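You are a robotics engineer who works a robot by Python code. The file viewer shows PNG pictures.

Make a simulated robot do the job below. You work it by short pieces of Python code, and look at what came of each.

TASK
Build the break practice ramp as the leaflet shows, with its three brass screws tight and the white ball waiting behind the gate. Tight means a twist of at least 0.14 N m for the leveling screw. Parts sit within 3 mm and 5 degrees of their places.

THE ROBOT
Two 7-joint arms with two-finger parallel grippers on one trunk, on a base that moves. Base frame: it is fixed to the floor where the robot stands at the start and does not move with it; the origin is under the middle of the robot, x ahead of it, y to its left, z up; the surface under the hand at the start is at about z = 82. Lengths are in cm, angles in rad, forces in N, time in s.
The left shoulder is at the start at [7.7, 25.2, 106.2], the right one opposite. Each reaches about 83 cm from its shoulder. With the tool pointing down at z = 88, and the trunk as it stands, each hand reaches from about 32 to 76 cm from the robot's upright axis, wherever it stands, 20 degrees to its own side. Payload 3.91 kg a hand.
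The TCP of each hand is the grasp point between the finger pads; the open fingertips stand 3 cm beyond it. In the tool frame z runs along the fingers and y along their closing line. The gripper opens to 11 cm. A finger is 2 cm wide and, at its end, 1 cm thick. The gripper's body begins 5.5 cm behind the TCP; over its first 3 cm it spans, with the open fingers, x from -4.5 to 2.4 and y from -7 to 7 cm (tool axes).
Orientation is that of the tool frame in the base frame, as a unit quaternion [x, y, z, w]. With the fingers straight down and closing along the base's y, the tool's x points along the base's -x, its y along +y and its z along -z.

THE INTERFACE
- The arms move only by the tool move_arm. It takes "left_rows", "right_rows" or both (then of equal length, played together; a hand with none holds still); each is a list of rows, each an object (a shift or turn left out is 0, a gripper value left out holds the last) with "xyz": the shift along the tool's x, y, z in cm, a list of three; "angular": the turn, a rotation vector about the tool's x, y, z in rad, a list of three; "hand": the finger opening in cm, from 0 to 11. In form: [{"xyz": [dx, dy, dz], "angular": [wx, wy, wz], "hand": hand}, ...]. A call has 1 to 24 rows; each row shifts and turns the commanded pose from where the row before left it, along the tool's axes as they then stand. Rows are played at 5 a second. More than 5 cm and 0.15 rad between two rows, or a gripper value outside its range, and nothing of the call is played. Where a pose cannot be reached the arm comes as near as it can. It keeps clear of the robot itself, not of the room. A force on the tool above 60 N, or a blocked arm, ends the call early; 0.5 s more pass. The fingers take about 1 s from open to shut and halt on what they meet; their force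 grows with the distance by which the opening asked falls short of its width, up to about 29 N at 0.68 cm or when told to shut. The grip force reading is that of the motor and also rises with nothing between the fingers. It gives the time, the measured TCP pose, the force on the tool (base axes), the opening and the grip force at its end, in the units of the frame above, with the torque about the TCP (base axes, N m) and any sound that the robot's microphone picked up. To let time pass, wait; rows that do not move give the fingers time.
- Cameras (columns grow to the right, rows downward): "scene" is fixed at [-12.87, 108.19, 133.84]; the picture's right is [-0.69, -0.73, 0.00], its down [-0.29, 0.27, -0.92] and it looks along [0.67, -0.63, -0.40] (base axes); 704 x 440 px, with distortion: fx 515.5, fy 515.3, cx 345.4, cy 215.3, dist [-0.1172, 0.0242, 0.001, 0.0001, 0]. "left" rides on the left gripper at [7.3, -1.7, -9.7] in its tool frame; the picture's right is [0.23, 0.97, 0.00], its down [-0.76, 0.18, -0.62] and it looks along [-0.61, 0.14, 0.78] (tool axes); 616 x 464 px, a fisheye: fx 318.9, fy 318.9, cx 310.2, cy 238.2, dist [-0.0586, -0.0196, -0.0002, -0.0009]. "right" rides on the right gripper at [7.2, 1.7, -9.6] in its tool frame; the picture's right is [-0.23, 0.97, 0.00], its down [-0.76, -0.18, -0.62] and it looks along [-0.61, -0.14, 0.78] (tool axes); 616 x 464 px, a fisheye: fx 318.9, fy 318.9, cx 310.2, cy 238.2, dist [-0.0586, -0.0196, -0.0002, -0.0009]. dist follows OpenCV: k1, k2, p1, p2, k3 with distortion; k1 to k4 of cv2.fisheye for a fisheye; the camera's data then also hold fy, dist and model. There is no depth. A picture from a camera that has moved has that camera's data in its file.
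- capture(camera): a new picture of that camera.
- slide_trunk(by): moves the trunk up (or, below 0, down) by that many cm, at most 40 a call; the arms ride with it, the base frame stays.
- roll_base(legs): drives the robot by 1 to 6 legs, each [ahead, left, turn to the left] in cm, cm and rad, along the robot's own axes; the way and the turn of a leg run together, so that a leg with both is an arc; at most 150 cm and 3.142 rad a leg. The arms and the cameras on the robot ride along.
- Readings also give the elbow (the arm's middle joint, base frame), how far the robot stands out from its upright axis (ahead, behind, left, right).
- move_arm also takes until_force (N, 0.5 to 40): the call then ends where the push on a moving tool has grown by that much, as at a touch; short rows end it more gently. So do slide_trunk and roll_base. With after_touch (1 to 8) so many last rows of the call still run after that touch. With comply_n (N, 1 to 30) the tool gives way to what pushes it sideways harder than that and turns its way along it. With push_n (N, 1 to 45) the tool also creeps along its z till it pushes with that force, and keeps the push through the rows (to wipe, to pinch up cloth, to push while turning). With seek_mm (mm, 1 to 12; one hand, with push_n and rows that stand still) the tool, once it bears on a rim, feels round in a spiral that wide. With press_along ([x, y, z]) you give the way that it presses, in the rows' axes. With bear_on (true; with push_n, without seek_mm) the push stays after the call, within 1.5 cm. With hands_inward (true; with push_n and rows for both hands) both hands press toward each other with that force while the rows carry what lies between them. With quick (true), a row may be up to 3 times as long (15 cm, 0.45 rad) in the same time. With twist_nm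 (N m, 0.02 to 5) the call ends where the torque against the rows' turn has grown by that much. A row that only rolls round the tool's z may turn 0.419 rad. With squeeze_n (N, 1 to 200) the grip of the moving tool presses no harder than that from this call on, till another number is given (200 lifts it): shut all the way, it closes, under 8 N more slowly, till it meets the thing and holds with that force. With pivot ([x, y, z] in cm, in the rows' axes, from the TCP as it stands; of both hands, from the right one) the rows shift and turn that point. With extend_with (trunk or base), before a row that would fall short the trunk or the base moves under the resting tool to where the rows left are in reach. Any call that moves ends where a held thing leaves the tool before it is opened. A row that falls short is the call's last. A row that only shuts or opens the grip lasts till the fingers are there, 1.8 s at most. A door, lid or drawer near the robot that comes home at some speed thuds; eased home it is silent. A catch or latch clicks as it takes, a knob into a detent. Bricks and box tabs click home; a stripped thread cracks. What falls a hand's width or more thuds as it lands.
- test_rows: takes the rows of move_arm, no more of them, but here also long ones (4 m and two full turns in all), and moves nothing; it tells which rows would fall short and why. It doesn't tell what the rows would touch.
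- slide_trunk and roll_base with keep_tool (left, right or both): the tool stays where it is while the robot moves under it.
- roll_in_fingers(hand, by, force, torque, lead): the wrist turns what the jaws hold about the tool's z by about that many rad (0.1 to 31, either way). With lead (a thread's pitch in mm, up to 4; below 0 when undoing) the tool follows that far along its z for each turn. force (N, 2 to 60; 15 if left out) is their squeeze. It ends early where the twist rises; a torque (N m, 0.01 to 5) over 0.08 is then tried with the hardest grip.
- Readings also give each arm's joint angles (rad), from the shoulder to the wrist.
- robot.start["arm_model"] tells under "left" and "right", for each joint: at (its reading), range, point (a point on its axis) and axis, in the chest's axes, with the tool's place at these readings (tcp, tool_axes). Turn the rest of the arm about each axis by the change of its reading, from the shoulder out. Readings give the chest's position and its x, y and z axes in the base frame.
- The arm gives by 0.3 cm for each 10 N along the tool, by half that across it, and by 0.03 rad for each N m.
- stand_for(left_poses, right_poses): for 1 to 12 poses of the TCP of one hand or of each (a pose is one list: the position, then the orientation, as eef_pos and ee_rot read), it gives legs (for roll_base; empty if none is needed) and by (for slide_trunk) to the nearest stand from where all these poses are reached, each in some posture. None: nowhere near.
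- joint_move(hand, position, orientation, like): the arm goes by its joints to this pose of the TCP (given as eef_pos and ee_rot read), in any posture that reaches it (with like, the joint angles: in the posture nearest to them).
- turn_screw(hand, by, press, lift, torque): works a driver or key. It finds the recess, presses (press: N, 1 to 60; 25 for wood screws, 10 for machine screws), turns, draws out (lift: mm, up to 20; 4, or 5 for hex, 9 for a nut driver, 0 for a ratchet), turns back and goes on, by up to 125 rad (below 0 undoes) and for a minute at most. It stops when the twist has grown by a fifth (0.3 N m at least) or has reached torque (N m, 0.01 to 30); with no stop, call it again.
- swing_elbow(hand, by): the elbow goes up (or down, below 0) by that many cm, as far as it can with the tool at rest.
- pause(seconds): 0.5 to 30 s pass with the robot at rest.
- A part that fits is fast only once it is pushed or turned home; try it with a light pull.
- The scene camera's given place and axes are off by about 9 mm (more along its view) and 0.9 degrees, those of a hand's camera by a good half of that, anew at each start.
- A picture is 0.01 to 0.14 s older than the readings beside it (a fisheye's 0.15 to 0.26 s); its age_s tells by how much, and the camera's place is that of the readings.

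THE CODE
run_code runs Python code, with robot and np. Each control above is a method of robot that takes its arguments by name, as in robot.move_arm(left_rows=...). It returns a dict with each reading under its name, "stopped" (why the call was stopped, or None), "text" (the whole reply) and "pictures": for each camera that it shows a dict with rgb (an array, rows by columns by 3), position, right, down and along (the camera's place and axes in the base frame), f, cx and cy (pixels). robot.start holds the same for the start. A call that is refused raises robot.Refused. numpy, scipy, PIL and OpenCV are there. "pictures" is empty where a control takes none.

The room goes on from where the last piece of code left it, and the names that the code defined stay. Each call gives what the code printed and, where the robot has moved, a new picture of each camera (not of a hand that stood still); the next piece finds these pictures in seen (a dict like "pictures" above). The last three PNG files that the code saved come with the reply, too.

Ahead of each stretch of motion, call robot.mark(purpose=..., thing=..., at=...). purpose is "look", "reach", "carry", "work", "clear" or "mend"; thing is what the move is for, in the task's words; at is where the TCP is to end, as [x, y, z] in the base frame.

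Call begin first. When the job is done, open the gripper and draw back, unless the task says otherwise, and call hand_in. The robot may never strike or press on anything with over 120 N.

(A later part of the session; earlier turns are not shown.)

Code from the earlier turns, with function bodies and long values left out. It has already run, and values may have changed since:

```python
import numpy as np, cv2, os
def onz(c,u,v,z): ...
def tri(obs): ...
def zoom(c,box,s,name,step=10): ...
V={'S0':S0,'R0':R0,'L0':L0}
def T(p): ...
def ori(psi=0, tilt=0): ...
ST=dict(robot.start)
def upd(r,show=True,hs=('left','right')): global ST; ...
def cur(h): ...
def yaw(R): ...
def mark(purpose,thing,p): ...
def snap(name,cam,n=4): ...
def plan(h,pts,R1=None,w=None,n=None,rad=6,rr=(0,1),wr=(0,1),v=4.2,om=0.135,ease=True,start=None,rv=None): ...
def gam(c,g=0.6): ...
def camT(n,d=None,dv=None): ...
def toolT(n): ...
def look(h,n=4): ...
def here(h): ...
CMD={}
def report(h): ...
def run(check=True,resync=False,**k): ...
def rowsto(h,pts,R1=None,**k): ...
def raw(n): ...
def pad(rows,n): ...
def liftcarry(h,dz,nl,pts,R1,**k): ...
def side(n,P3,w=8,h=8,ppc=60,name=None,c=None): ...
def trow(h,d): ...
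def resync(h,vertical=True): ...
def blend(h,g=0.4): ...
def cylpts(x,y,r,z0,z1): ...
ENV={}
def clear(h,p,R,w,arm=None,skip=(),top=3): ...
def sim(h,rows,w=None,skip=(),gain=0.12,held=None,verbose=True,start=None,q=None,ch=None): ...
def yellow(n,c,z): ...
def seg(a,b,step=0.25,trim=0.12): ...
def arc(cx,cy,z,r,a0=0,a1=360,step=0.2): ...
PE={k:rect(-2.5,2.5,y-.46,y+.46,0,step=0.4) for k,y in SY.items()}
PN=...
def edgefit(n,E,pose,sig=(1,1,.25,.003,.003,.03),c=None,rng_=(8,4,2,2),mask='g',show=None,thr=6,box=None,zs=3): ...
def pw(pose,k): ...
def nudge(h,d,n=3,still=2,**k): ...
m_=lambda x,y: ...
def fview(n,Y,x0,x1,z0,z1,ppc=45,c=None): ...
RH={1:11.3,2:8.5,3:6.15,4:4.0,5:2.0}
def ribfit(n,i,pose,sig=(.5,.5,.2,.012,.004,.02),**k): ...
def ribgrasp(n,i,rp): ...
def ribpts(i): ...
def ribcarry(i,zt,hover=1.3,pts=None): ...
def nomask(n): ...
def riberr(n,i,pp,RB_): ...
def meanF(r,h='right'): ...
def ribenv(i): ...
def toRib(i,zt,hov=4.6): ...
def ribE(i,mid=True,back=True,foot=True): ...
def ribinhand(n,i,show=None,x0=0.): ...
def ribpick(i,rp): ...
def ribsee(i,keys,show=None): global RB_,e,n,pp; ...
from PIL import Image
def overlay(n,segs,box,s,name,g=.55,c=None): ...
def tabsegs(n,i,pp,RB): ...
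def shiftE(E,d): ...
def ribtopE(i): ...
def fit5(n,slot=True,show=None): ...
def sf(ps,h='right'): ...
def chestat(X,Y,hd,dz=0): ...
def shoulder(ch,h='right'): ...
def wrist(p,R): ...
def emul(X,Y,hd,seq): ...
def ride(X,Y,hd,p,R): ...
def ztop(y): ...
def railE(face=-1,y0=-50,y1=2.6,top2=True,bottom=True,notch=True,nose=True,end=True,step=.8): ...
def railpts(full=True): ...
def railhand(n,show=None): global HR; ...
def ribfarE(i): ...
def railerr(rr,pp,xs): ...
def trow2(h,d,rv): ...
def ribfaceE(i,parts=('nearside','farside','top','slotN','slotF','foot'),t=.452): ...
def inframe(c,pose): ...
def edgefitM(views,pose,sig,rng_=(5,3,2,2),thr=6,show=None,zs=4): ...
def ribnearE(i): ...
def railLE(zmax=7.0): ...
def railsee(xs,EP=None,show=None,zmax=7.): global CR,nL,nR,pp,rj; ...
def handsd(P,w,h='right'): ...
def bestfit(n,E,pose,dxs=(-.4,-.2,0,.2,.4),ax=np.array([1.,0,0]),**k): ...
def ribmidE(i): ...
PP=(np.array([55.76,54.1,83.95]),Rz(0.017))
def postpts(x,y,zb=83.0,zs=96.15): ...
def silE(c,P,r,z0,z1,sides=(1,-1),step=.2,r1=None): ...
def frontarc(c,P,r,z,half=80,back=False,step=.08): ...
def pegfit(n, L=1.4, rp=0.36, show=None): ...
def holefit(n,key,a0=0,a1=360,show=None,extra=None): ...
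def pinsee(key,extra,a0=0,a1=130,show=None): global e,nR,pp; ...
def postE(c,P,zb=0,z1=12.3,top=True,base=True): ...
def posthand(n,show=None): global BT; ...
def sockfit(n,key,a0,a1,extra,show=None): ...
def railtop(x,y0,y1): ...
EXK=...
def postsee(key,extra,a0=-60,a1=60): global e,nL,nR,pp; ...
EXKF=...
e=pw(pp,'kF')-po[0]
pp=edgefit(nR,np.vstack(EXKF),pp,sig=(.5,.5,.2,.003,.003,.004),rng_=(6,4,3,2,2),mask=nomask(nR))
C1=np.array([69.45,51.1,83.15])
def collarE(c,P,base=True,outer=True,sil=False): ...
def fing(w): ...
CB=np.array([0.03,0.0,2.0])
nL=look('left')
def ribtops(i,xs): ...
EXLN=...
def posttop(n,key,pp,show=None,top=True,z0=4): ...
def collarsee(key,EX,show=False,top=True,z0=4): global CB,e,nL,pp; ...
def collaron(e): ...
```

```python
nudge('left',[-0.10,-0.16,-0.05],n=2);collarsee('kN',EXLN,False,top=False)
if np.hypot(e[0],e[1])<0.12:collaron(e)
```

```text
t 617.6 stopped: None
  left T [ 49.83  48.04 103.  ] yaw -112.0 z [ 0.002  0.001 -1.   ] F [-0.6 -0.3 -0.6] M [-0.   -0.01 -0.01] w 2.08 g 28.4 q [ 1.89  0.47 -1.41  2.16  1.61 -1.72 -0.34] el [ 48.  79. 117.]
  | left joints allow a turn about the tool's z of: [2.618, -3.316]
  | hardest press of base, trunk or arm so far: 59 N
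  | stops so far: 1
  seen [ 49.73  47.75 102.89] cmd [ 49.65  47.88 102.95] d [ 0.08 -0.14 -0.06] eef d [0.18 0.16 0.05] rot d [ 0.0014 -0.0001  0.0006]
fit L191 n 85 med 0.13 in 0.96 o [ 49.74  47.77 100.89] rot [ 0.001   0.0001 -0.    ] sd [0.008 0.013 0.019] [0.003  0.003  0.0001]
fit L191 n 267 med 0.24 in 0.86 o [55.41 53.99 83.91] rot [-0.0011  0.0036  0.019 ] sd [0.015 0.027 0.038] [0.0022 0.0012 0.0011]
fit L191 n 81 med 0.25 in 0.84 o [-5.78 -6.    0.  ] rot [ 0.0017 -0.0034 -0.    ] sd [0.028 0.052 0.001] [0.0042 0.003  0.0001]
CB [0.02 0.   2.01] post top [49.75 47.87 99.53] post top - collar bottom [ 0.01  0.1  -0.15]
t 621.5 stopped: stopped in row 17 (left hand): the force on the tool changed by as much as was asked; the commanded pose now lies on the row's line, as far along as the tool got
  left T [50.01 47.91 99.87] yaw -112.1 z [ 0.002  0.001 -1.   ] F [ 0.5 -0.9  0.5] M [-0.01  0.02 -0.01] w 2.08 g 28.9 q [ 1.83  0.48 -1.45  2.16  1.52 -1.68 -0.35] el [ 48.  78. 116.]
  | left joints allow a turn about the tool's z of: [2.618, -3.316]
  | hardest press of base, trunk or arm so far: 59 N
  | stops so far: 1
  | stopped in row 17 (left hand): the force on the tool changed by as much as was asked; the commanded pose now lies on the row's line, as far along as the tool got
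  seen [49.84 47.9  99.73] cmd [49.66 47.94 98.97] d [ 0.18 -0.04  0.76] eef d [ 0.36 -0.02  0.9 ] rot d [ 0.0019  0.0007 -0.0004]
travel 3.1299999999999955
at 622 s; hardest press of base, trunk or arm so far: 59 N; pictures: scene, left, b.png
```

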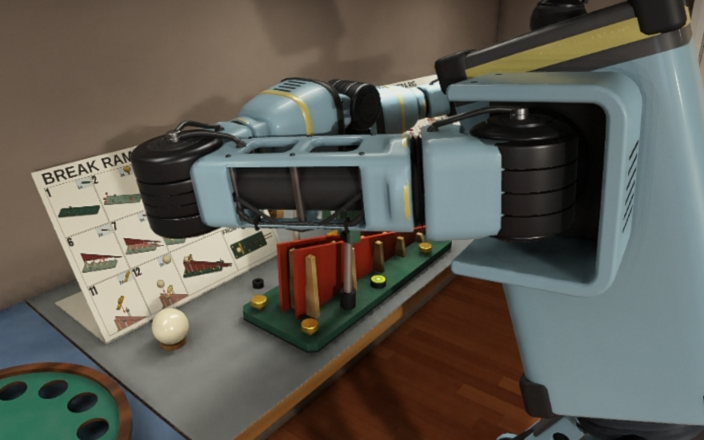

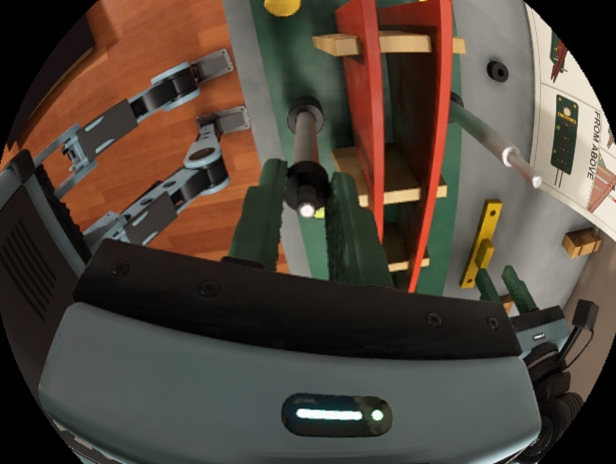

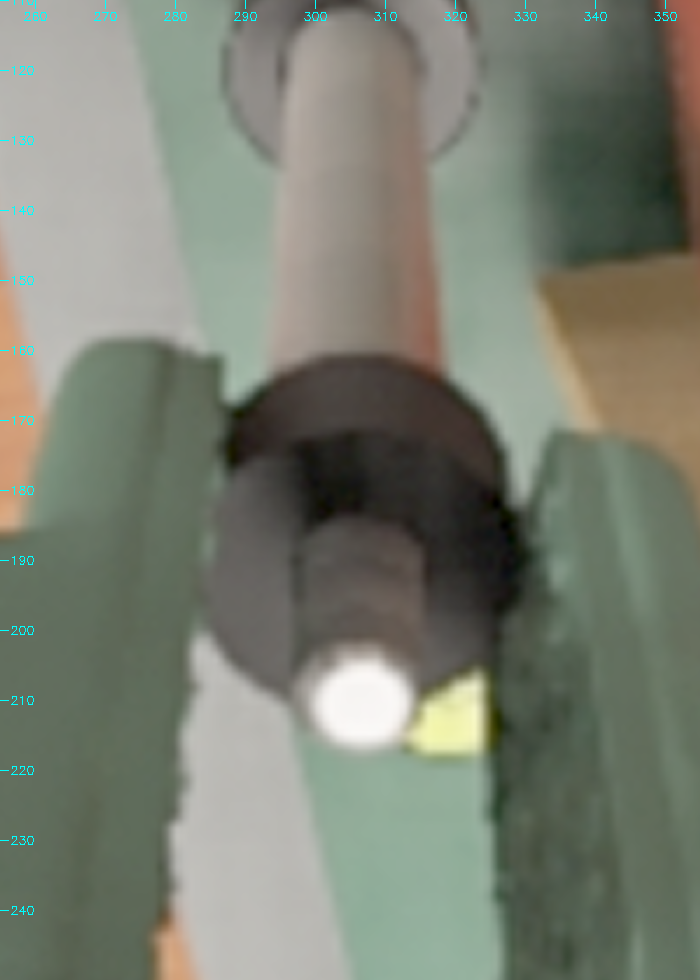

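```python
mark('clear','collar 2',[50,48,105])
run(left_rows=[{'hand':3.2}],check=False)
kN=pw(PP,'kN');ENV['postN']=np.vstack([postpts(kN[0],kN[1],87,96.6),cylpts(kN[0],kN[1],1.08,96.6,97.8)]);kF=pw(PP,'kF');ENV['postF']=postpts(kF[0],kF[1],87,96.6)
resync('left',True);p0=CMD['left'][0]
for psi in(-70,-135,-150,-165):
    Rc=ori(psi)
    rows=rowsto('left',[[p0[0],p0[1],105.5],[69.6,51.6,105.5],[69.5,51.2,96],[69.45,51.1,85.1]],Rc,rad=[2.5,4,2],v=3.6,rr=(.1,.55))
    print(psi,end=' ');sim('left',rows,gain=0,skip=('postN',))
```

```text
t 622.1 stopped: None
  left T [50.01 47.91 99.87] yaw -112.1 z [ 0.002  0.001 -1.   ] F [-0.5 -0.1  0.5] M [-0.   -0.01  0.03] w 3.17 g 0.1 q [ 1.83  0.48 -1.45  2.16  1.52 -1.68 -0.35] el [ 48.  78. 116.]
  | left joints allow a turn about the tool's z of: [2.618, -3.316]
  | hardest press of base, trunk or arm so far: 59 N
  | stops so far: 1
  seen [49.84 47.9  99.73] cmd [49.93 47.91 99.8 ] d [-0.08 -0.01 -0.07] eef d [0.09 0.01 0.07] rot d [ 0.0021  0.0005 -0.0004]
-70 15 rows; clear [(2.1, 'postF', 13), (2.8, 'arm-postF', 14), (3.0, 'leaf', 14), (3.2, 'rampN', 0), (3.9, 'socks', 13), (4.0, 'R1', 13)] q [ 1.66  0.31 -1.56  1.28  1.33 -1.42 -0.31] elbow end [ 49.  73. 110.] min z 110.0
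-135 15 rows; clear [(2.4, 'postF', 11), (2.8, 'arm-postF', 14), (3.1, 'R1', 12), (3.2, 'rampN', 0), (3.3, 'leaf', 14), (3.9, 'socks', 14)] q [ 1.65  0.31 -1.55  1.28  1.32 -1.43 -1.44] elbow end [ 49.  73. 109.] min z 109.0
-150 15 rows; clear [(2.8, 'arm-postF', 14), (2.9, 'R1', 13), (2.9, 'postF', 4), (3.2, 'rampN', 0), (3.7, 'leaf', 14), (4.3, 'socks', 14)] q [ 1.65  0.31 -1.55  1.28  1.32 -1.43 -1.7 ] elbow end [ 49.  73. 109.] min z 109.0
-165 18 rows; clear [(2.8, 'arm-postF', 17), (2.9, 'postF', 5), (3.0, 'rampN', 0), (3.5, 'leaf', 17), (3.9, 'R1', 14), (4.3, 'socks', 17)] q [ 1.65  0.31 -1.55  1.28  1.32 -1.43 -1.97] elbow end [ 49.  73. 109.] min z 109.0
at 622 s; hardest press of base, trunk or arm so far: 59 N; pictures: scene, left
```

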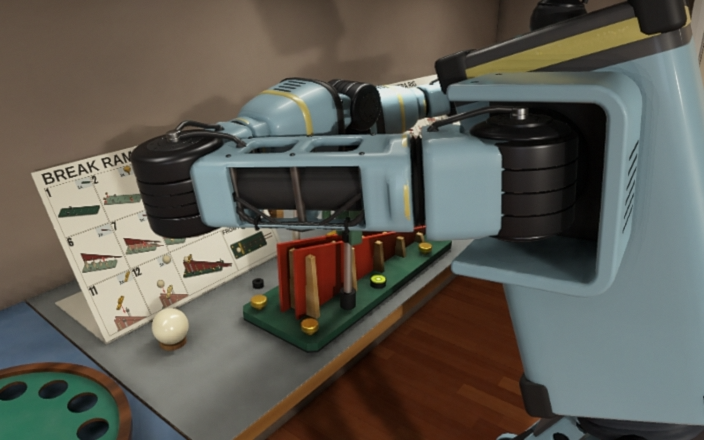

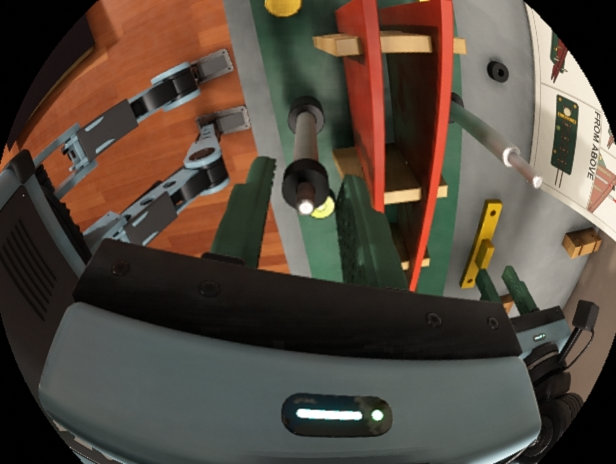

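```python
import inspect
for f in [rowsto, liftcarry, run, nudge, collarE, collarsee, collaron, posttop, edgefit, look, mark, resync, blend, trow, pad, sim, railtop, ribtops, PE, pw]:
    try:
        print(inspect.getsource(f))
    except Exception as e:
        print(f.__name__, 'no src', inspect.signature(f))
print(here('left'), here('right'))
print(CB, C1, PP, PN)
```

```text
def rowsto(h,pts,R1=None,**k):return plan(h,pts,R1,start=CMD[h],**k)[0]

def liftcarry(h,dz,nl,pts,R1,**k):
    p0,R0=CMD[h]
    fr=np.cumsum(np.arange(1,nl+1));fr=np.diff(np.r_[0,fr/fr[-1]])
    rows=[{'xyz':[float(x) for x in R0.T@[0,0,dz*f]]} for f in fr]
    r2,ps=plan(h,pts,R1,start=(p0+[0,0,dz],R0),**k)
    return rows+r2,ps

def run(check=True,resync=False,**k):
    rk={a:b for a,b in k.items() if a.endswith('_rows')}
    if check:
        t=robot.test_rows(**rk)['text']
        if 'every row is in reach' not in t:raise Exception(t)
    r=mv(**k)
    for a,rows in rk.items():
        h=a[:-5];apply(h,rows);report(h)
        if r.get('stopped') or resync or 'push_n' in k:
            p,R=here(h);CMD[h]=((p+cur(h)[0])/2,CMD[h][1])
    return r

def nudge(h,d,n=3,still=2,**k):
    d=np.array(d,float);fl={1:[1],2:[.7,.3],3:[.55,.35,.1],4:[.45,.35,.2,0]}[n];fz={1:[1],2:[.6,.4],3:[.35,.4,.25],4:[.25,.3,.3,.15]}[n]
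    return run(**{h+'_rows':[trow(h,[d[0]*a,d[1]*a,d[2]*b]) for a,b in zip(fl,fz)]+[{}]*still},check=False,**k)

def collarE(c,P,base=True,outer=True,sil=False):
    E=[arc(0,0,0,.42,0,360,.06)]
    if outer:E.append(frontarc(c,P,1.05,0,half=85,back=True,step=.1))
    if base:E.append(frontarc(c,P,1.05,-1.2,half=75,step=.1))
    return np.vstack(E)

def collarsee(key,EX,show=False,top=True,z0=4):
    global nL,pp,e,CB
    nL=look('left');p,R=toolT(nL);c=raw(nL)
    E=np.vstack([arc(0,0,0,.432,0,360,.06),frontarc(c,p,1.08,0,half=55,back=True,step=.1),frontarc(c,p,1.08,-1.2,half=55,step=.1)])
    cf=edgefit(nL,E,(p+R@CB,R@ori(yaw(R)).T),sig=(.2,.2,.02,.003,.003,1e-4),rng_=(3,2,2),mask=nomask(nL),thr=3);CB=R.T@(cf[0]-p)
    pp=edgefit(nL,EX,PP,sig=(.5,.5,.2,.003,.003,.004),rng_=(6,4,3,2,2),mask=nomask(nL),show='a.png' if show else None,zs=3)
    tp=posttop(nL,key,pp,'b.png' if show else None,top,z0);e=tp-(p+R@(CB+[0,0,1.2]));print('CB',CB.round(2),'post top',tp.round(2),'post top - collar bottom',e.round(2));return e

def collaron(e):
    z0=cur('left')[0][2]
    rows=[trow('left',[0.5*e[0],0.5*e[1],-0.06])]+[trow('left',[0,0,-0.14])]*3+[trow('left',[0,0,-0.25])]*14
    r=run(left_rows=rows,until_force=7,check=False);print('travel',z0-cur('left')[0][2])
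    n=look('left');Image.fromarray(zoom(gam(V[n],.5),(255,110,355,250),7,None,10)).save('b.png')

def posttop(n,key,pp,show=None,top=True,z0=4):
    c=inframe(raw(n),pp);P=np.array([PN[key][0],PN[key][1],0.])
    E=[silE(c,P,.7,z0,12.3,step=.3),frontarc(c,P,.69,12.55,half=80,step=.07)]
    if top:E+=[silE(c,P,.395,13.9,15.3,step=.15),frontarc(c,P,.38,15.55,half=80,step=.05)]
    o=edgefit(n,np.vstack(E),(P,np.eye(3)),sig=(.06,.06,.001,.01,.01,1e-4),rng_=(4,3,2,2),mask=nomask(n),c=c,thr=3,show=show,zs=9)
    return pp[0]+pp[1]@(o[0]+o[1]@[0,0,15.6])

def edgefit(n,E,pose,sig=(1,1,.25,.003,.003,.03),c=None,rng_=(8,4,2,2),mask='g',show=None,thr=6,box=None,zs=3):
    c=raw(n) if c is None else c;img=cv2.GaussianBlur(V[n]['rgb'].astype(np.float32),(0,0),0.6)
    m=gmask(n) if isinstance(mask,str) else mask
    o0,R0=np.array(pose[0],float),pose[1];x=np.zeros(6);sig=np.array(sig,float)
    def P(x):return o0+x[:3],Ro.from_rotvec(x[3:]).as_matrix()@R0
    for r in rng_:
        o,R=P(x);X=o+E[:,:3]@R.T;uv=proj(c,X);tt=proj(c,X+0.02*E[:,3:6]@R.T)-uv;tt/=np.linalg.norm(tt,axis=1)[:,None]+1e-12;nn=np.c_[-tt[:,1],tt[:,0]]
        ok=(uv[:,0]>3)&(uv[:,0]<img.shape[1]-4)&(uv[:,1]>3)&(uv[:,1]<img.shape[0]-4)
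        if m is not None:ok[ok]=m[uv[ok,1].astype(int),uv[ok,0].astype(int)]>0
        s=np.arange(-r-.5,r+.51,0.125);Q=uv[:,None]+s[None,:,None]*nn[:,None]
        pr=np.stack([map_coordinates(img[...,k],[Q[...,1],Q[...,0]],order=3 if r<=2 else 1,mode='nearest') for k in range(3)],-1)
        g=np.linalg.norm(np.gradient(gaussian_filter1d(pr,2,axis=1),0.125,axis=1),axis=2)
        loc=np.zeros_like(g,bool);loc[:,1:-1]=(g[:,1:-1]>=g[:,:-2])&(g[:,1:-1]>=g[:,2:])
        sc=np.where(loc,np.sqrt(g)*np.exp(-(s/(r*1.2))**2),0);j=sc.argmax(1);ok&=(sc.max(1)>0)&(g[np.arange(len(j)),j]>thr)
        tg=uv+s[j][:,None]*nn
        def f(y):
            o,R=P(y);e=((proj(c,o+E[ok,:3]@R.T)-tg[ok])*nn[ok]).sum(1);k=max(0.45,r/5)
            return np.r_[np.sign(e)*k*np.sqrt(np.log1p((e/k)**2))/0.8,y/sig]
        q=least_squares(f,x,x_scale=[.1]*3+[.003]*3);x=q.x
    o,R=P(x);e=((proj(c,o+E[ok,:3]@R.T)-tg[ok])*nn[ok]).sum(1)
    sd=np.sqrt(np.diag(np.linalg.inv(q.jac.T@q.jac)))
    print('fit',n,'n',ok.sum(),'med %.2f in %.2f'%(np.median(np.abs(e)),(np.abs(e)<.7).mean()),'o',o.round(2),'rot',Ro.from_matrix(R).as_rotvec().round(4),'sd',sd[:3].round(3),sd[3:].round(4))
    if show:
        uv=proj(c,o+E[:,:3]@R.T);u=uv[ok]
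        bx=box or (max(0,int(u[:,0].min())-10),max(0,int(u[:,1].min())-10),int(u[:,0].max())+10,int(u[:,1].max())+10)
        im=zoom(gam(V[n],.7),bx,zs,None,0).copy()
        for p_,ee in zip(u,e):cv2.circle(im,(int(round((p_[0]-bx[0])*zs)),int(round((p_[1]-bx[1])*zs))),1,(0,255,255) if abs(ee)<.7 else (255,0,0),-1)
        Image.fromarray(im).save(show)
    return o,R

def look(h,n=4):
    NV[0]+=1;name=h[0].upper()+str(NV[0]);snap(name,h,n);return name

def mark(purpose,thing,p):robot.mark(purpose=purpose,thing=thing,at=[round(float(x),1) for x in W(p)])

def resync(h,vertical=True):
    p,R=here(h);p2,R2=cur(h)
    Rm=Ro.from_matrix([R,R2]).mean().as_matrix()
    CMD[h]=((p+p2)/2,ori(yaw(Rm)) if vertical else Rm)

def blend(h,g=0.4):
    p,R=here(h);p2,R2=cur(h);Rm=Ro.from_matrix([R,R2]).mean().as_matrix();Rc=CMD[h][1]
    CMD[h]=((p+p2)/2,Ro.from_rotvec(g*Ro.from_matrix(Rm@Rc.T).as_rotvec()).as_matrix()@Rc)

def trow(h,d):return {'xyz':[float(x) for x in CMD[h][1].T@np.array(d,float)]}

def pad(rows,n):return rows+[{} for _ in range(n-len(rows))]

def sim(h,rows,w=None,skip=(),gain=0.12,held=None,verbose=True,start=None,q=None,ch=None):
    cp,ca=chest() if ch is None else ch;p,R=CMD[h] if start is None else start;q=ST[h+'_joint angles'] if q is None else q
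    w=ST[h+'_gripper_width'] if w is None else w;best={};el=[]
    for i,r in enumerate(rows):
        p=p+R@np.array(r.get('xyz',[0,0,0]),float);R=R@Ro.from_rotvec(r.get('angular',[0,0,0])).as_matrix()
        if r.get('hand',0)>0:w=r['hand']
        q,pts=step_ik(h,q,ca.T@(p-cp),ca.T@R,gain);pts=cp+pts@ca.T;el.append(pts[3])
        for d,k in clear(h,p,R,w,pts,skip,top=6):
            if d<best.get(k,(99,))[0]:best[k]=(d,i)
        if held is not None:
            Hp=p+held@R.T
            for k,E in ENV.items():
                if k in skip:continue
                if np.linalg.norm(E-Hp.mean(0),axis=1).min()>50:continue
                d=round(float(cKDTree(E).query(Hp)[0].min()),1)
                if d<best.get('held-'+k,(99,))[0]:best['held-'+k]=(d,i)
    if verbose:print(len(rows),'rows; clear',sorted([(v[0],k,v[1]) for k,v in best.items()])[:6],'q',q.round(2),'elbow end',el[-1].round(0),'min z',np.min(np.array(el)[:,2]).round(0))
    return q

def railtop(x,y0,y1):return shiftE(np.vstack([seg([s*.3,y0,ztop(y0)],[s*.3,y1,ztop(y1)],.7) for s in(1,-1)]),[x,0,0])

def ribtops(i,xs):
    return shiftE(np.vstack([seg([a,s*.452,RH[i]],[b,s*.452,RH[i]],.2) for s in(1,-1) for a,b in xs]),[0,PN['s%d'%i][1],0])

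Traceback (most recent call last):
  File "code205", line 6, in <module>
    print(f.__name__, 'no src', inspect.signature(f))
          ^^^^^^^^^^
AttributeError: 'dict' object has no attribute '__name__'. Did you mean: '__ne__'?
at 622 s; hardest press of base, trunk or arm so far: 59 N; pictures: none, as the robot has not moved
```

```python
print(here('left'), here('right'))
print(CB, C1, PP, PN)
print(list(PE.keys()))
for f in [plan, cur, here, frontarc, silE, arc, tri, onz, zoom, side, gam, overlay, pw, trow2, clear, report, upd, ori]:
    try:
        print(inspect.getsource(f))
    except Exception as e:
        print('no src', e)
print(EXLN.shape, EXKF.shape, EXK.shape, RH)
print(list(V.keys())[-20:])
```

```text
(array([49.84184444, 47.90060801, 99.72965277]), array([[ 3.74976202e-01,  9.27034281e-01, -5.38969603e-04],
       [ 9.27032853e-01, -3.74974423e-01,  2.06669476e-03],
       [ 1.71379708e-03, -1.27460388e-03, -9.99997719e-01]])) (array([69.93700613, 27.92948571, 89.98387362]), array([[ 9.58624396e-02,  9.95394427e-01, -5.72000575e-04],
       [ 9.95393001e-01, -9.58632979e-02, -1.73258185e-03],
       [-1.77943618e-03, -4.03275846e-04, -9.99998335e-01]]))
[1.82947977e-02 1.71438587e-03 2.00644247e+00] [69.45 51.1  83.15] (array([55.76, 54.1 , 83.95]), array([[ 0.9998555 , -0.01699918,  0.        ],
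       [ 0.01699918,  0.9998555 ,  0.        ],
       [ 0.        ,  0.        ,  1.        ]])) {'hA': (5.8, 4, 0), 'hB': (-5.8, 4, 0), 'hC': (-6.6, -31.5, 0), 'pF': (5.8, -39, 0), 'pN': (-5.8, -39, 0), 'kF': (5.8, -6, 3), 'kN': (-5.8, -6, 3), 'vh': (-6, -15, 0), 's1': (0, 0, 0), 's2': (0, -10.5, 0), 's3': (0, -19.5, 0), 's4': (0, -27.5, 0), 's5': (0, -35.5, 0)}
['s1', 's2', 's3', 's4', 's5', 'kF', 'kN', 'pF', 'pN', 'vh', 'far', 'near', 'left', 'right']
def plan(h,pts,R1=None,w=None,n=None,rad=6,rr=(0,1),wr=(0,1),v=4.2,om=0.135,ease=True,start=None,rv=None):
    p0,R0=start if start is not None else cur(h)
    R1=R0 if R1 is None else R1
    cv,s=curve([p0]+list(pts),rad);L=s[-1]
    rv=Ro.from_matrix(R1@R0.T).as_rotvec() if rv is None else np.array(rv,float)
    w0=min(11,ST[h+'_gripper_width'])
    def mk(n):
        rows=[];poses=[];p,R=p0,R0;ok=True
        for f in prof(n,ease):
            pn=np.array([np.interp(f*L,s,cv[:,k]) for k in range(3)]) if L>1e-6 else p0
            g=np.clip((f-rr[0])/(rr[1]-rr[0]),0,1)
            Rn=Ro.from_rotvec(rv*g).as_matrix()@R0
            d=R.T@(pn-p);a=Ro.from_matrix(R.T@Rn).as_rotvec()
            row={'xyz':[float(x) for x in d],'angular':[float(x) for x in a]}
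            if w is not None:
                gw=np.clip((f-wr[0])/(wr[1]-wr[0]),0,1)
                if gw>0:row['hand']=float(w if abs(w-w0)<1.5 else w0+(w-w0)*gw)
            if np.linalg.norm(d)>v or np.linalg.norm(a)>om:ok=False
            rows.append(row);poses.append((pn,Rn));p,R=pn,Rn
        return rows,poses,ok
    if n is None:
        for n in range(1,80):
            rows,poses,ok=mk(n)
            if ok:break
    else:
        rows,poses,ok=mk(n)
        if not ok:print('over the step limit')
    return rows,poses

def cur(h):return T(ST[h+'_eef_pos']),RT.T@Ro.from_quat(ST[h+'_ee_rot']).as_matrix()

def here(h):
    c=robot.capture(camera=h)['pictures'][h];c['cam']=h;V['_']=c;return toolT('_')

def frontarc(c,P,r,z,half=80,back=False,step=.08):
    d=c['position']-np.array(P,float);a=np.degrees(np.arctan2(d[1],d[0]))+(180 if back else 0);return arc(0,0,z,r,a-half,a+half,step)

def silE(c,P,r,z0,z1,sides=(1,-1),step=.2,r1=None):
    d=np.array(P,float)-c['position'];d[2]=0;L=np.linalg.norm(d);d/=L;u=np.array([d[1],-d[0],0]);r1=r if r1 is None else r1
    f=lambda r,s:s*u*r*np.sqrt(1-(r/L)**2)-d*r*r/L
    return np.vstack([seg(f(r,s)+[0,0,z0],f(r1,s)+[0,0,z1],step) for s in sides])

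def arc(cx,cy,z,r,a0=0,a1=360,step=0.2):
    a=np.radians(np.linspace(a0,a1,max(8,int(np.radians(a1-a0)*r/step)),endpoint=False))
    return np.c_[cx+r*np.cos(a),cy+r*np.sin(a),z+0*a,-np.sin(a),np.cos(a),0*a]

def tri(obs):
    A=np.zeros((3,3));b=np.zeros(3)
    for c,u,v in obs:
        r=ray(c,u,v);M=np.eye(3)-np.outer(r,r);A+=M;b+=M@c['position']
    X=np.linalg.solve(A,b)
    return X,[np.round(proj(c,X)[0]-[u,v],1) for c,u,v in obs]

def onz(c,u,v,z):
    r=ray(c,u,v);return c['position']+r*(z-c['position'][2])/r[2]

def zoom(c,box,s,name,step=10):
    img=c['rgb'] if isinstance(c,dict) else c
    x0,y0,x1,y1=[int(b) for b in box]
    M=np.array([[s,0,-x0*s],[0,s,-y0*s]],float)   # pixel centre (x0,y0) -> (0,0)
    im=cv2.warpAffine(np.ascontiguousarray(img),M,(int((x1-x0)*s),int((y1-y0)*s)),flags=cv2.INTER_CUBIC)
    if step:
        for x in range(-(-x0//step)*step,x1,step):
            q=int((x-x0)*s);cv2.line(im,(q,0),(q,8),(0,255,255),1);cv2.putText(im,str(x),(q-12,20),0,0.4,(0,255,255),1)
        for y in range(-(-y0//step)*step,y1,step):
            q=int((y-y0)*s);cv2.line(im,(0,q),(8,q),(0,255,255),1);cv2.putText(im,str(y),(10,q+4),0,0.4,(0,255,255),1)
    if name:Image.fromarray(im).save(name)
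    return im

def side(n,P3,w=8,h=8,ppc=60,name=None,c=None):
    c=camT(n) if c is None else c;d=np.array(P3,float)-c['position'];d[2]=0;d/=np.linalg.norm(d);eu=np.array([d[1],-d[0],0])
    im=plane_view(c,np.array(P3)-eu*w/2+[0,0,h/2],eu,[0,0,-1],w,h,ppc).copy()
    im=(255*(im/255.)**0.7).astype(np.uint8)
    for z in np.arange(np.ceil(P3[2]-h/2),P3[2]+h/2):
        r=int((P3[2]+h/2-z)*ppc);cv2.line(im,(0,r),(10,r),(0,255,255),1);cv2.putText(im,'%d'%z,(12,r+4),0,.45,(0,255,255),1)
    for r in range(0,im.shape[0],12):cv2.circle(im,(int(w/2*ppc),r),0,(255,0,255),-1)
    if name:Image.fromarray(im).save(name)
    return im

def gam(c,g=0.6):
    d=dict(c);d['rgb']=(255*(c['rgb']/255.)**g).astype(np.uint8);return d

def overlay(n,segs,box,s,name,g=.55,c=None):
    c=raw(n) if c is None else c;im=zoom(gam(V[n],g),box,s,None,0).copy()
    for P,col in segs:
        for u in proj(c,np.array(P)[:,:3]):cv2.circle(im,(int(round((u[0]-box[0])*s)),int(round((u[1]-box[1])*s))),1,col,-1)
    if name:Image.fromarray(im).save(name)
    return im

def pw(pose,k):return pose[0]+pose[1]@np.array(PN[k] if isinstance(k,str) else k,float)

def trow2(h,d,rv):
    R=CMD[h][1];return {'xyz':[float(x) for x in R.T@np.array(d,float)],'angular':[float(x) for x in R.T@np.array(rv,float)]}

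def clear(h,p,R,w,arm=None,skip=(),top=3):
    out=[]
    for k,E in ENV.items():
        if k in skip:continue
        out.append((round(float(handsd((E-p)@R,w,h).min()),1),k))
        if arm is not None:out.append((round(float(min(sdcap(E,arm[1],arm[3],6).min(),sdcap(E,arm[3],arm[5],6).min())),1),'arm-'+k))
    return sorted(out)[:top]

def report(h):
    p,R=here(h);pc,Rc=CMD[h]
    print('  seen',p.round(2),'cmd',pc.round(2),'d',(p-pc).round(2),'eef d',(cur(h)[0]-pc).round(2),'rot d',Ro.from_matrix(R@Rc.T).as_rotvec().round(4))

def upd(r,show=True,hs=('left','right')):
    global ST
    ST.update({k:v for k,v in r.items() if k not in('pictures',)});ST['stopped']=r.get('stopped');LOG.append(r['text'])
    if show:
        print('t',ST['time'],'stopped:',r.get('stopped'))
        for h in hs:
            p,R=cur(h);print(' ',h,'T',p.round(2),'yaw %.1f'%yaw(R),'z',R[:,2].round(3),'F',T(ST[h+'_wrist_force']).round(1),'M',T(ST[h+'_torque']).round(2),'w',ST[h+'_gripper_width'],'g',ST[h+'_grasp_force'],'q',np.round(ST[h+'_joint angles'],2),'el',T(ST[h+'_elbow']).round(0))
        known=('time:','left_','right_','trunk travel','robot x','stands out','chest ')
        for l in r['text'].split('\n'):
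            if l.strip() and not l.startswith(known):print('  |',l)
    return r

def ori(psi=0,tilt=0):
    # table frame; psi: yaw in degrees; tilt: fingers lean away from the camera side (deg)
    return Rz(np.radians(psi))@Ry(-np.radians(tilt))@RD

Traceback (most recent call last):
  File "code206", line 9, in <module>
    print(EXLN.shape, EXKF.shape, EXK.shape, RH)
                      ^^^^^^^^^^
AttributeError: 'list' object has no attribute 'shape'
at 622 s; hardest press of base, trunk or arm so far: 59 N; pictures: none, as the robot has not moved
```

```python
print(type(EXLN),np.shape(EXLN) if not isinstance(EXLN,list) else [np.shape(a) for a in EXLN])
for nm in ['EXKF','EXK']:
    o=globals()[nm];print(nm,type(o),[np.shape(a) for a in o] if isinstance(o,list) else np.shape(o))
print(RH)
print(list(V.keys())[-20:])
nL=look('left');nR=look('right');snap('S_now','scene')
Image.fromarray(V[nL]['rgb']).save('a.png');Image.fromarray(V[nR]['rgb']).save('b.png');Image.fromarray(V['S_now']['rgb']).save('c.png')
print(nL,nR,CMD['left'][0],yaw(CMD['left'][1]),CMD['right'][0],yaw(CMD['right'][1]))
print(T(ST['left_elbow']),T(ST['right_elbow']),ST['left_joint angles'],ST['right_joint angles'])
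```

```text
<class 'numpy.ndarray'> (269, 6)
EXKF <class 'list'> [(41, 6), (16, 6), (38, 6), (33, 6), (22, 6), (6, 6)]
EXK <class 'list'> [(8, 6), (25, 6), (70, 6), (70, 6), (26, 6)]
{1: 11.3, 2: 8.5, 3: 6.15, 4: 4.0, 5: 2.0}
['L173', 'R174', 'R175', 'R176', 'R177', 'R178', 'R179', 'R180', 'R181', 'L182', 'R183', 'L184', 'L185', 'L186', 'L187', 'L188', 'L189', 'L190', 'L191', 'L192']
L193 R194 [49.92666813 47.90736708 99.79982639] -112.03984897035022 [69.95 28.1  90.3 ] -95.39999999999999
[ 48.09048854  78.29174038 115.66      ] [ 53.30811195   2.79121849 114.22      ] [1.833, 0.476, -1.452, 2.161, 1.525, -1.684, -0.353] [1.806, 0.489, -1.655, 1.484, -1.679, 1.414, -0.393]
at 622 s; hardest press of base, trunk or arm so far: 59 N; pictures: a.png, b.png, c.png
```

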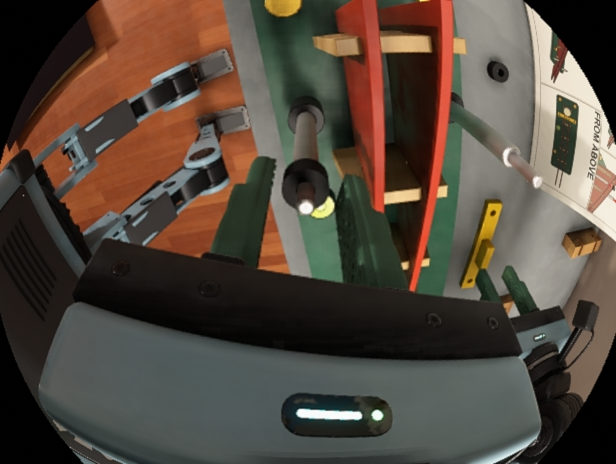

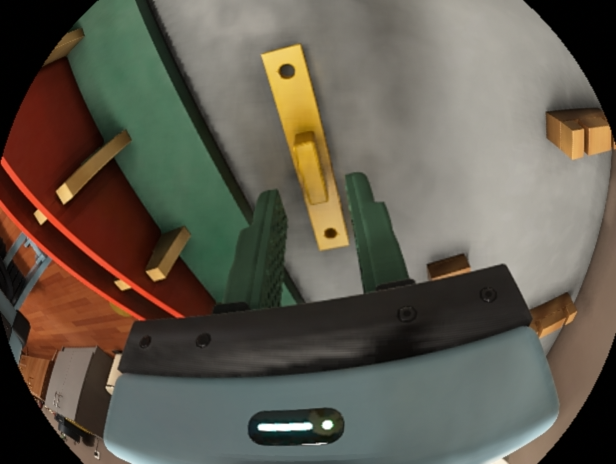

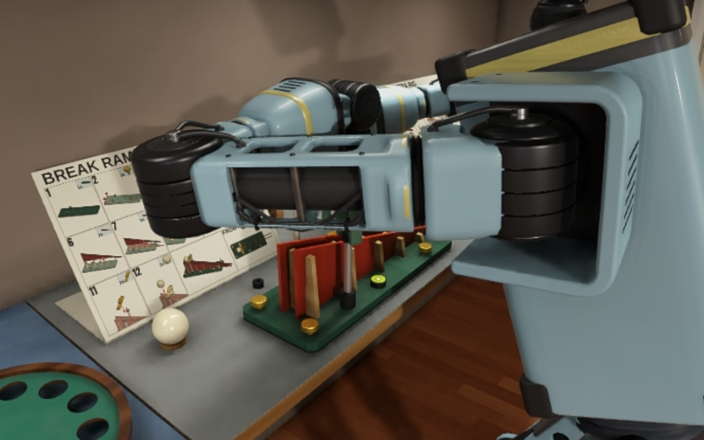

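```python
print(onz(camT('L193'),498,68.5,83.15))
p0=CMD['left'][0]
rows=rowsto('left',[[p0[0],p0[1],105.5],[69.6,51.6,105.5],[69.5,51.2,96],[69.45,51.1,89]],ori(-150),rad=[2.5,4,2],v=3.6,rr=(.1,.55))
sim('left',rows,gain=0);sim('left',rows)
print(robot.test_rows(left_rows=rows+[{},{}])['text'] if len(rows)<=22 else len(rows))
print(list(ENV.keys()))
```

```text
[68.83978335 51.56960546 83.15      ]
14 rows; clear [(0.5, 'postN', 0), (2.9, 'R1', 13), (2.9, 'postF', 4), (3.2, 'rampN', 0), (5.2, 'leaf', 13), (5.3, 'arm-postF', 13)] q [ 1.7   0.33 -1.52  1.34  1.35 -1.49 -1.68] elbow end [ 49.  74. 111.] min z 111.0
14 rows; clear [(0.5, 'postN', 0), (2.9, 'R1', 13), (2.9, 'postF', 4), (3.2, 'rampN', 0), (5.2, 'arm-postF', 13), (5.2, 'leaf', 13)] q [ 1.65  0.33 -1.44  1.34  1.3  -1.54 -1.69] elbow end [ 49.  74. 110.] min z 110.0
every row is in reach
['leaf', 'blocks', 'strip', 'wall', 'socks', 'screws', 'gate', 'ball', 'leaf2', 'vialp', 'R1', 'R2', 'R3', 'R4', 'R5', 'rampF', 'rampN', 'pinF', 'pinN', 'postN', 'postF']
at 622 s; hardest press of base, trunk or arm so far: 59 N; pictures: scene
```

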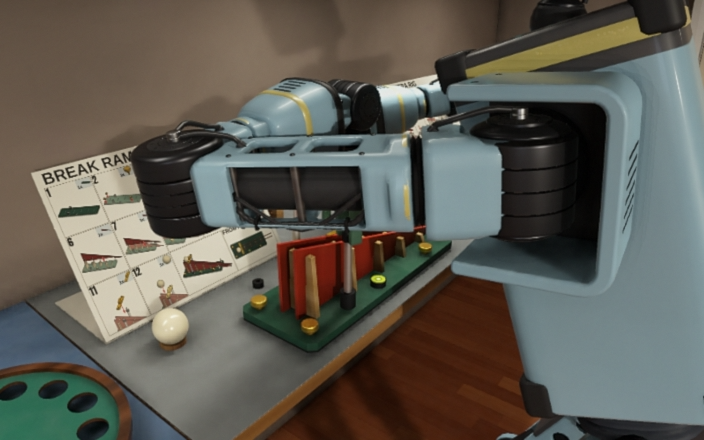

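```python
mark('reach','collar',[69.3,51.2,85.2])
rows=rowsto('left',[[p0[0],p0[1],105.5],[69.5,51.6,105.5],[69.4,51.3,96],[69.35,51.2,89]],ori(-150),rad=[2.2,4,2],v=3.3,rr=(.12,.55))
sim('left',rows,gain=0)
r=run(left_rows=rows+[{},{}],check=False)
nL=look('left');Image.fromarray(V[nL]['rgb']).save('a.png')
```

```text
15 rows; clear [(0.5, 'postN', 0), (2.8, 'R1', 14), (2.9, 'postF', 5), (3.1, 'rampN', 0), (5.2, 'rampF', 13), (5.3, 'arm-postF', 14)] q [ 1.7   0.34 -1.52  1.34  1.35 -1.49 -1.68] elbow end [ 49.  74. 111.] min z 111.0
t 625.6 stopped: None
  left T [69.25 51.42 89.13] yaw -149.9 z [-0.002 -0.002 -1.   ] F [ 0.1 -0.1  0.4] M [-0.01 -0.01  0.02] w 3.17 g 0.0 q [ 1.69  0.34 -1.5   1.35  1.34 -1.51 -1.68] el [ 49.  74. 111.]
  | left joints allow a turn about the tool's z of: [1.222, -5.061]
  | hardest press of base, trunk or arm so far: 59 N
  | stops so far: 1
  seen [69.14 51.55 89.08] cmd [69.35 51.2  89.  ] d [-0.21  0.35  0.08] eef d [-0.1   0.22  0.13] rot d [0.0015 0.0036 0.0036]
at 626 s; hardest press of base, trunk or arm so far: 59 N; pictures: scene, left, a.png
```

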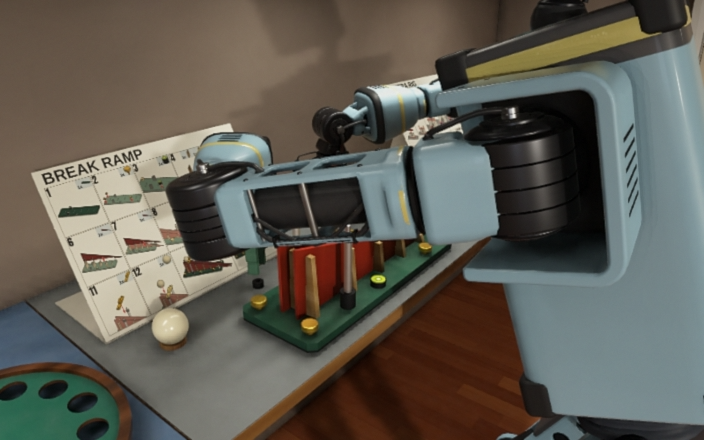

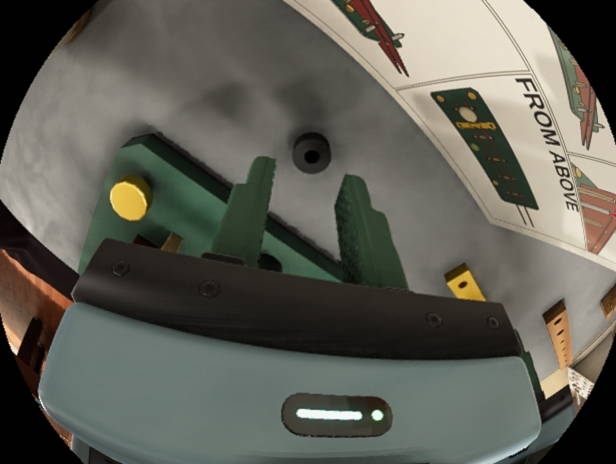

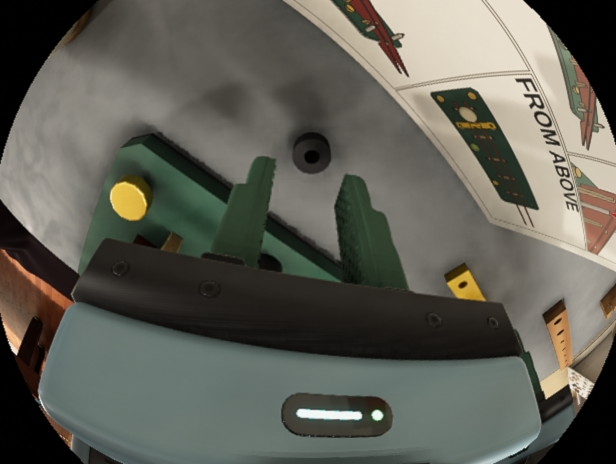

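```python
c=raw(nL);C=onz(c,311.5,156.5,83.15);print(C)
E=np.vstack([arc(0,0,0,.432,0,360,.06),frontarc(c,C,1.08,0,half=85,back=True,step=.1),frontarc(c,C,1.08,-1.2,half=75,step=.1)])
cf=edgefit(nL,E,(C,np.eye(3)),sig=(.3,.3,.08,.003,.003,1e-4),rng_=(4,3,2,2),mask=nomask(nL),thr=3,show='a.png',zs=12)
p,R=toolT(nL);print('collar',cf[0],'tool',p,'d',cf[0]-p,'in tool',R.T@(cf[0]-p))
```

```text
[69.38806746 51.4009517  83.15      ]
fit L195 n 105 med 0.12 in 1.00 o [69.39 51.41 83.16] rot [ 0.0002  0.     -0.    ] sd [0.02  0.019 0.059] [0.003  0.003  0.0001]
collar [69.38791603 51.40889847 83.16219044] tool [69.14305591 51.54916143 89.07657435] d [ 0.24486012 -0.14026296 -5.91438391] in tool [0.15484312 0.26251754 5.91326266]
at 626 s; hardest press of base, trunk or arm so far: 59 N; pictures: a.png
```

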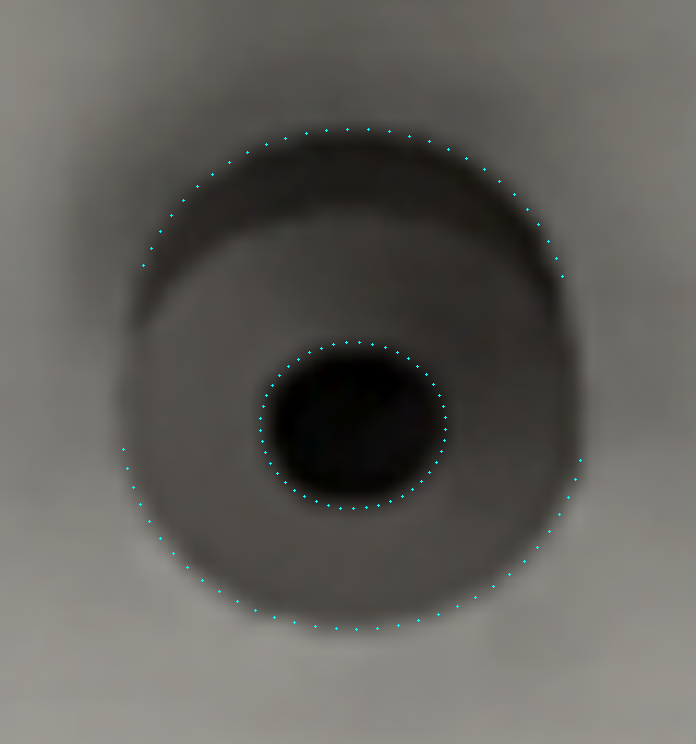

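```python
C1=cf[0].copy();d=C1+[0,0,2.0]-p;print(d)
mark('reach','collar',C1+[0,0,2.0])
fz=[.2,.25,.25,.17,.09,.04];fl=[.4,.35,.25,0,0,0]
rows=[trow('left',[d[0]*a,d[1]*a,(d[2]+0.03)*b]) for a,b in zip(fl,fz)]+[{},{}]
sim('left',rows,gain=0)
r=run(left_rows=rows,until_force=6,check=False)
nL=look('left');c=raw(nL);p,R=toolT(nL)
E=np.vstack([arc(0,0,0,.432,0,360,.06),frontarc(c,C1,1.08,0,half=70,back=True,step=.1),frontarc(c,C1,1.08,-1.2,half=65,step=.1)])
cf=edgefit(nL,E,(C1,np.eye(3)),sig=(.3,.3,.08,.003,.003,1e-4),rng_=(4,3,2,2),mask=nomask(nL),thr=3,show='a.png',zs=9)
print('in tool',R.T@(cf[0]-p))
```

```text
[ 0.24486012 -0.14026296 -3.91438391]
8 rows; clear [(2.9, 'R1', 0), (2.9, 'arm-postF', 4), (3.0, 'postF', 0), (3.6, 'leaf', 3), (4.3, 'socks', 5), (4.4, 'arm-rampF', 5)] q [ 1.63  0.31 -1.53  1.28  1.3  -1.44 -1.71] elbow end [ 49.  73. 109.] min z 109.0
t 628.1 stopped: None
  left T [69.52 51.26 85.27] yaw -149.9 z [-0.002 -0.002 -1.   ] F [-1.2 -0.  -0.1] M [0.01 0.02 0.01] w 3.17 g 0.0 q [ 1.64  0.32 -1.54  1.29  1.32 -1.44 -1.71] el [ 48.  73. 109.]
  | left joints allow a turn about the tool's z of: [1.222, -5.411]
  | hardest press of base, trunk or arm so far: 59 N
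  | stops so far: 1
  seen [69.44 51.36 85.08] cmd [69.59 51.06 85.12] d [-0.15  0.3  -0.03] eef d [-0.07  0.2   0.15] rot d [0.0007 0.0021 0.0035]
fit L196 n 94 med 0.13 in 1.00 o [69.44 51.35 83.08] rot [-0.      0.0002 -0.    ] sd [0.021 0.02  0.048] [0.003  0.003  0.0001]
in tool [-0.00828877  0.01033362  2.00432287]
at 628 s; hardest press of base, trunk or arm so far: 59 N; pictures: scene, left, a.png
```

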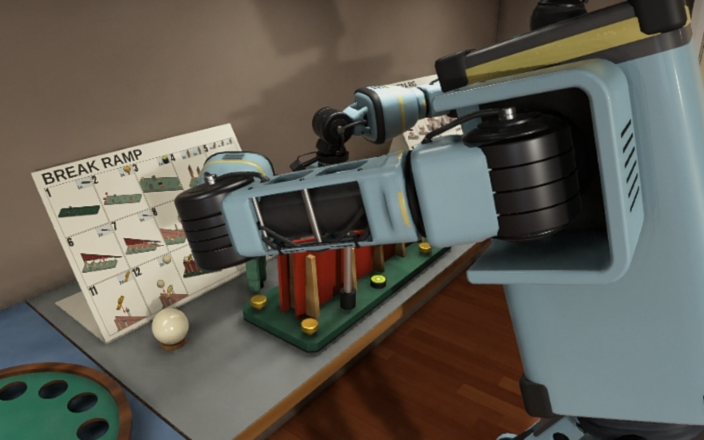

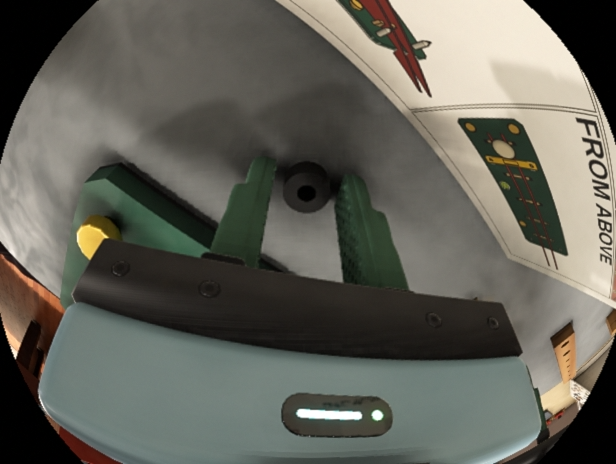

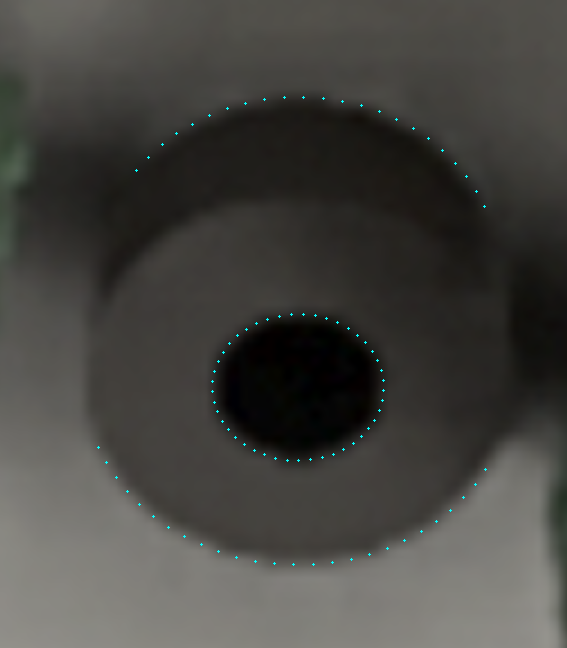

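```python
r=run(left_rows=[{'hand':0}],check=False)
nL=look('left');c=raw(nL);p,R=toolT(nL)
E=np.vstack([arc(0,0,0,.432,0,360,.06),frontarc(c,C1,1.08,0,half=55,back=True,step=.1),frontarc(c,C1,1.08,-1.2,half=55,step=.1)])
cf=edgefit(nL,E,(C1,np.eye(3)),sig=(.3,.3,.08,.003,.003,1e-4),rng_=(4,3,2,2),mask=nomask(nL),thr=3,show='a.png',zs=9)
CB=R.T@(cf[0]-p);print('in tool',CB)
kF=pw(PP,'kF');print(kF)
p0=CMD['left'][0]
held=cylpts([0,0,2.0],[0,0,3.2],1.08) if False else np.array([[1.08*np.cos(a),1.08*np.sin(a),z] for a in np.linspace(0,6.28,12) for z in(2,3.2)])
tgt=np.array([kF[0]+.1,kF[1]-.15,104.6])
rows,ps=liftcarry('left',1.5,2,[[p0[0],p0[1],105.2],tgt],ori(-150),rad=4,v=3.4)
sim('left',rows,gain=0,held=held);print(np.array([a for a,b in ps]).round(1))
```

```text
t 628.7 stopped: None
  left T [69.53 51.29 85.3 ] yaw -149.9 z [-0.002 -0.002 -1.   ] F [-0.7  0.  -1.1] M [ 0.05 -0.04  0.02] w 2.06 g 29.0 q [ 1.64  0.32 -1.54  1.29  1.32 -1.44 -1.71] el [ 48.  73. 109.]
  | left joints allow a turn about the tool's z of: [1.222, -5.411]
  | hardest press of base, trunk or arm so far: 59 N
  | stops so far: 1
  seen [69.45 51.39 85.1 ] cmd [69.59 51.06 85.12] d [-0.14  0.33 -0.01] eef d [-0.06  0.23  0.18] rot d [0.0005 0.0018 0.0036]
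fit L197 n 85 med 0.14 in 1.00 o [69.43 51.39 83.11] rot [-0.      0.0005 -0.    ] sd [0.023 0.021 0.051] [0.003  0.003  0.0001]
in tool [-0.01034894 -0.00800271  1.99314809]
[61.66115701 48.19946223 86.95      ]
12 rows; clear [(1.9, 'held-postF', 10), (2.0, 'postF', 11), (3.1, 'R1', 0), (3.1, 'arm-postF', 0), (3.8, 'leaf', 0), (4.6, 'held-leaf', 0)] q [ 1.9   0.38 -1.38  1.71  1.56 -1.75 -1.37] elbow end [ 49.  76. 118.] min z 109.0
[[ 69.6  51.1  87.6]
 [ 69.6  51.1  89.9]
 [ 69.6  51.1  93. ]
 [ 69.6  51.1  96.2]
 [ 69.6  51.1  99.3]
 [ 69.5  51.  102.4]
 [ 67.7  50.3 104.7]
 [ 64.8  49.2 104.8]
 [ 62.7  48.4 104.7]
 [ 61.8  48.  104.6]]
at 629 s; hardest press of base, trunk or arm so far: 59 N; pictures: scene, left, a.png
```

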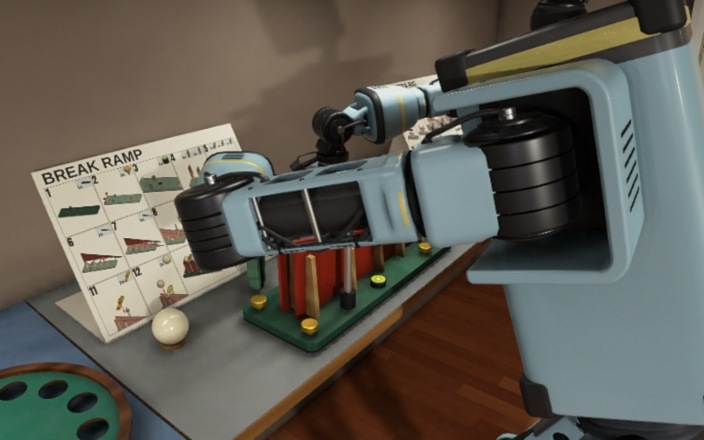

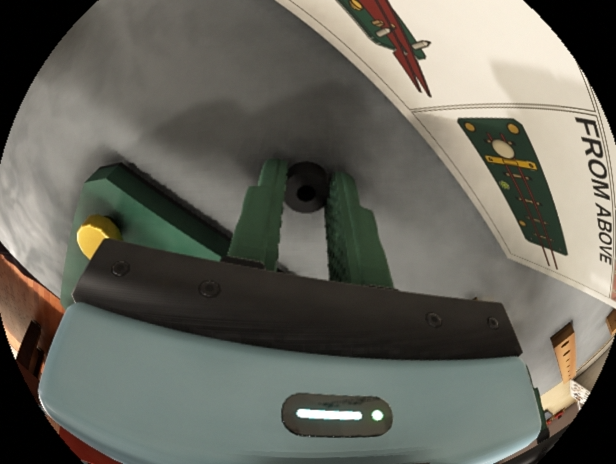

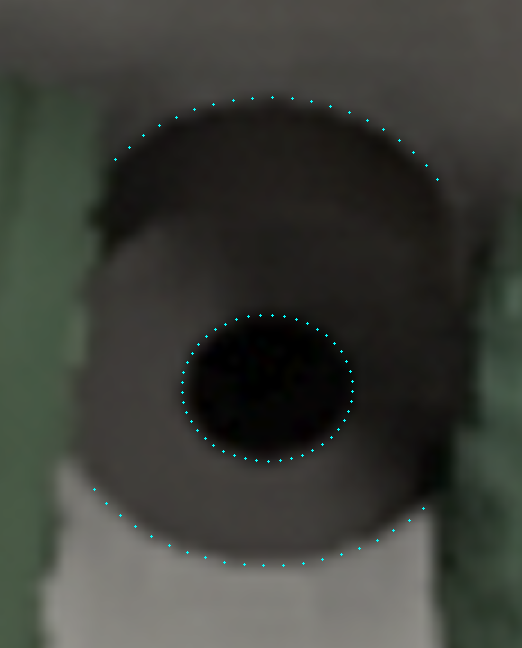

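```python
mark('carry','collar',[kF[0],kF[1],99.8])
r=run(left_rows=rows+[{},{}])
nL=look('left');Image.fromarray(zoom(gam(V[nL],.6),(150,0,470,300),3,None,20)).save('a.png')
```

```text
t 631.6 stopped: None
  left T [ 61.63  48.05 104.64] yaw -149.8 z [-0.002 -0.002 -1.   ] F [ 0.8 -0.  -0.1] M [ 0.03 -0.    0.02] w 2.06 g 28.8 q [ 1.9   0.38 -1.37  1.71  1.56 -1.76 -1.37] el [ 49.  76. 118.]
  | left joints allow a turn about the tool's z of: [1.571, -4.363]
  | hardest press of base, trunk or arm so far: 59 N
  | stops so far: 1
  seen [ 61.59  48.15 104.6 ] cmd [ 61.76  48.05 104.6 ] d [-0.17  0.1  -0.  ] eef d [-0.13 -0.    0.04] rot d [0.0013 0.0038 0.0043]
at 632 s; hardest press of base, trunk or arm so far: 59 N; pictures: scene, left, a.png
```

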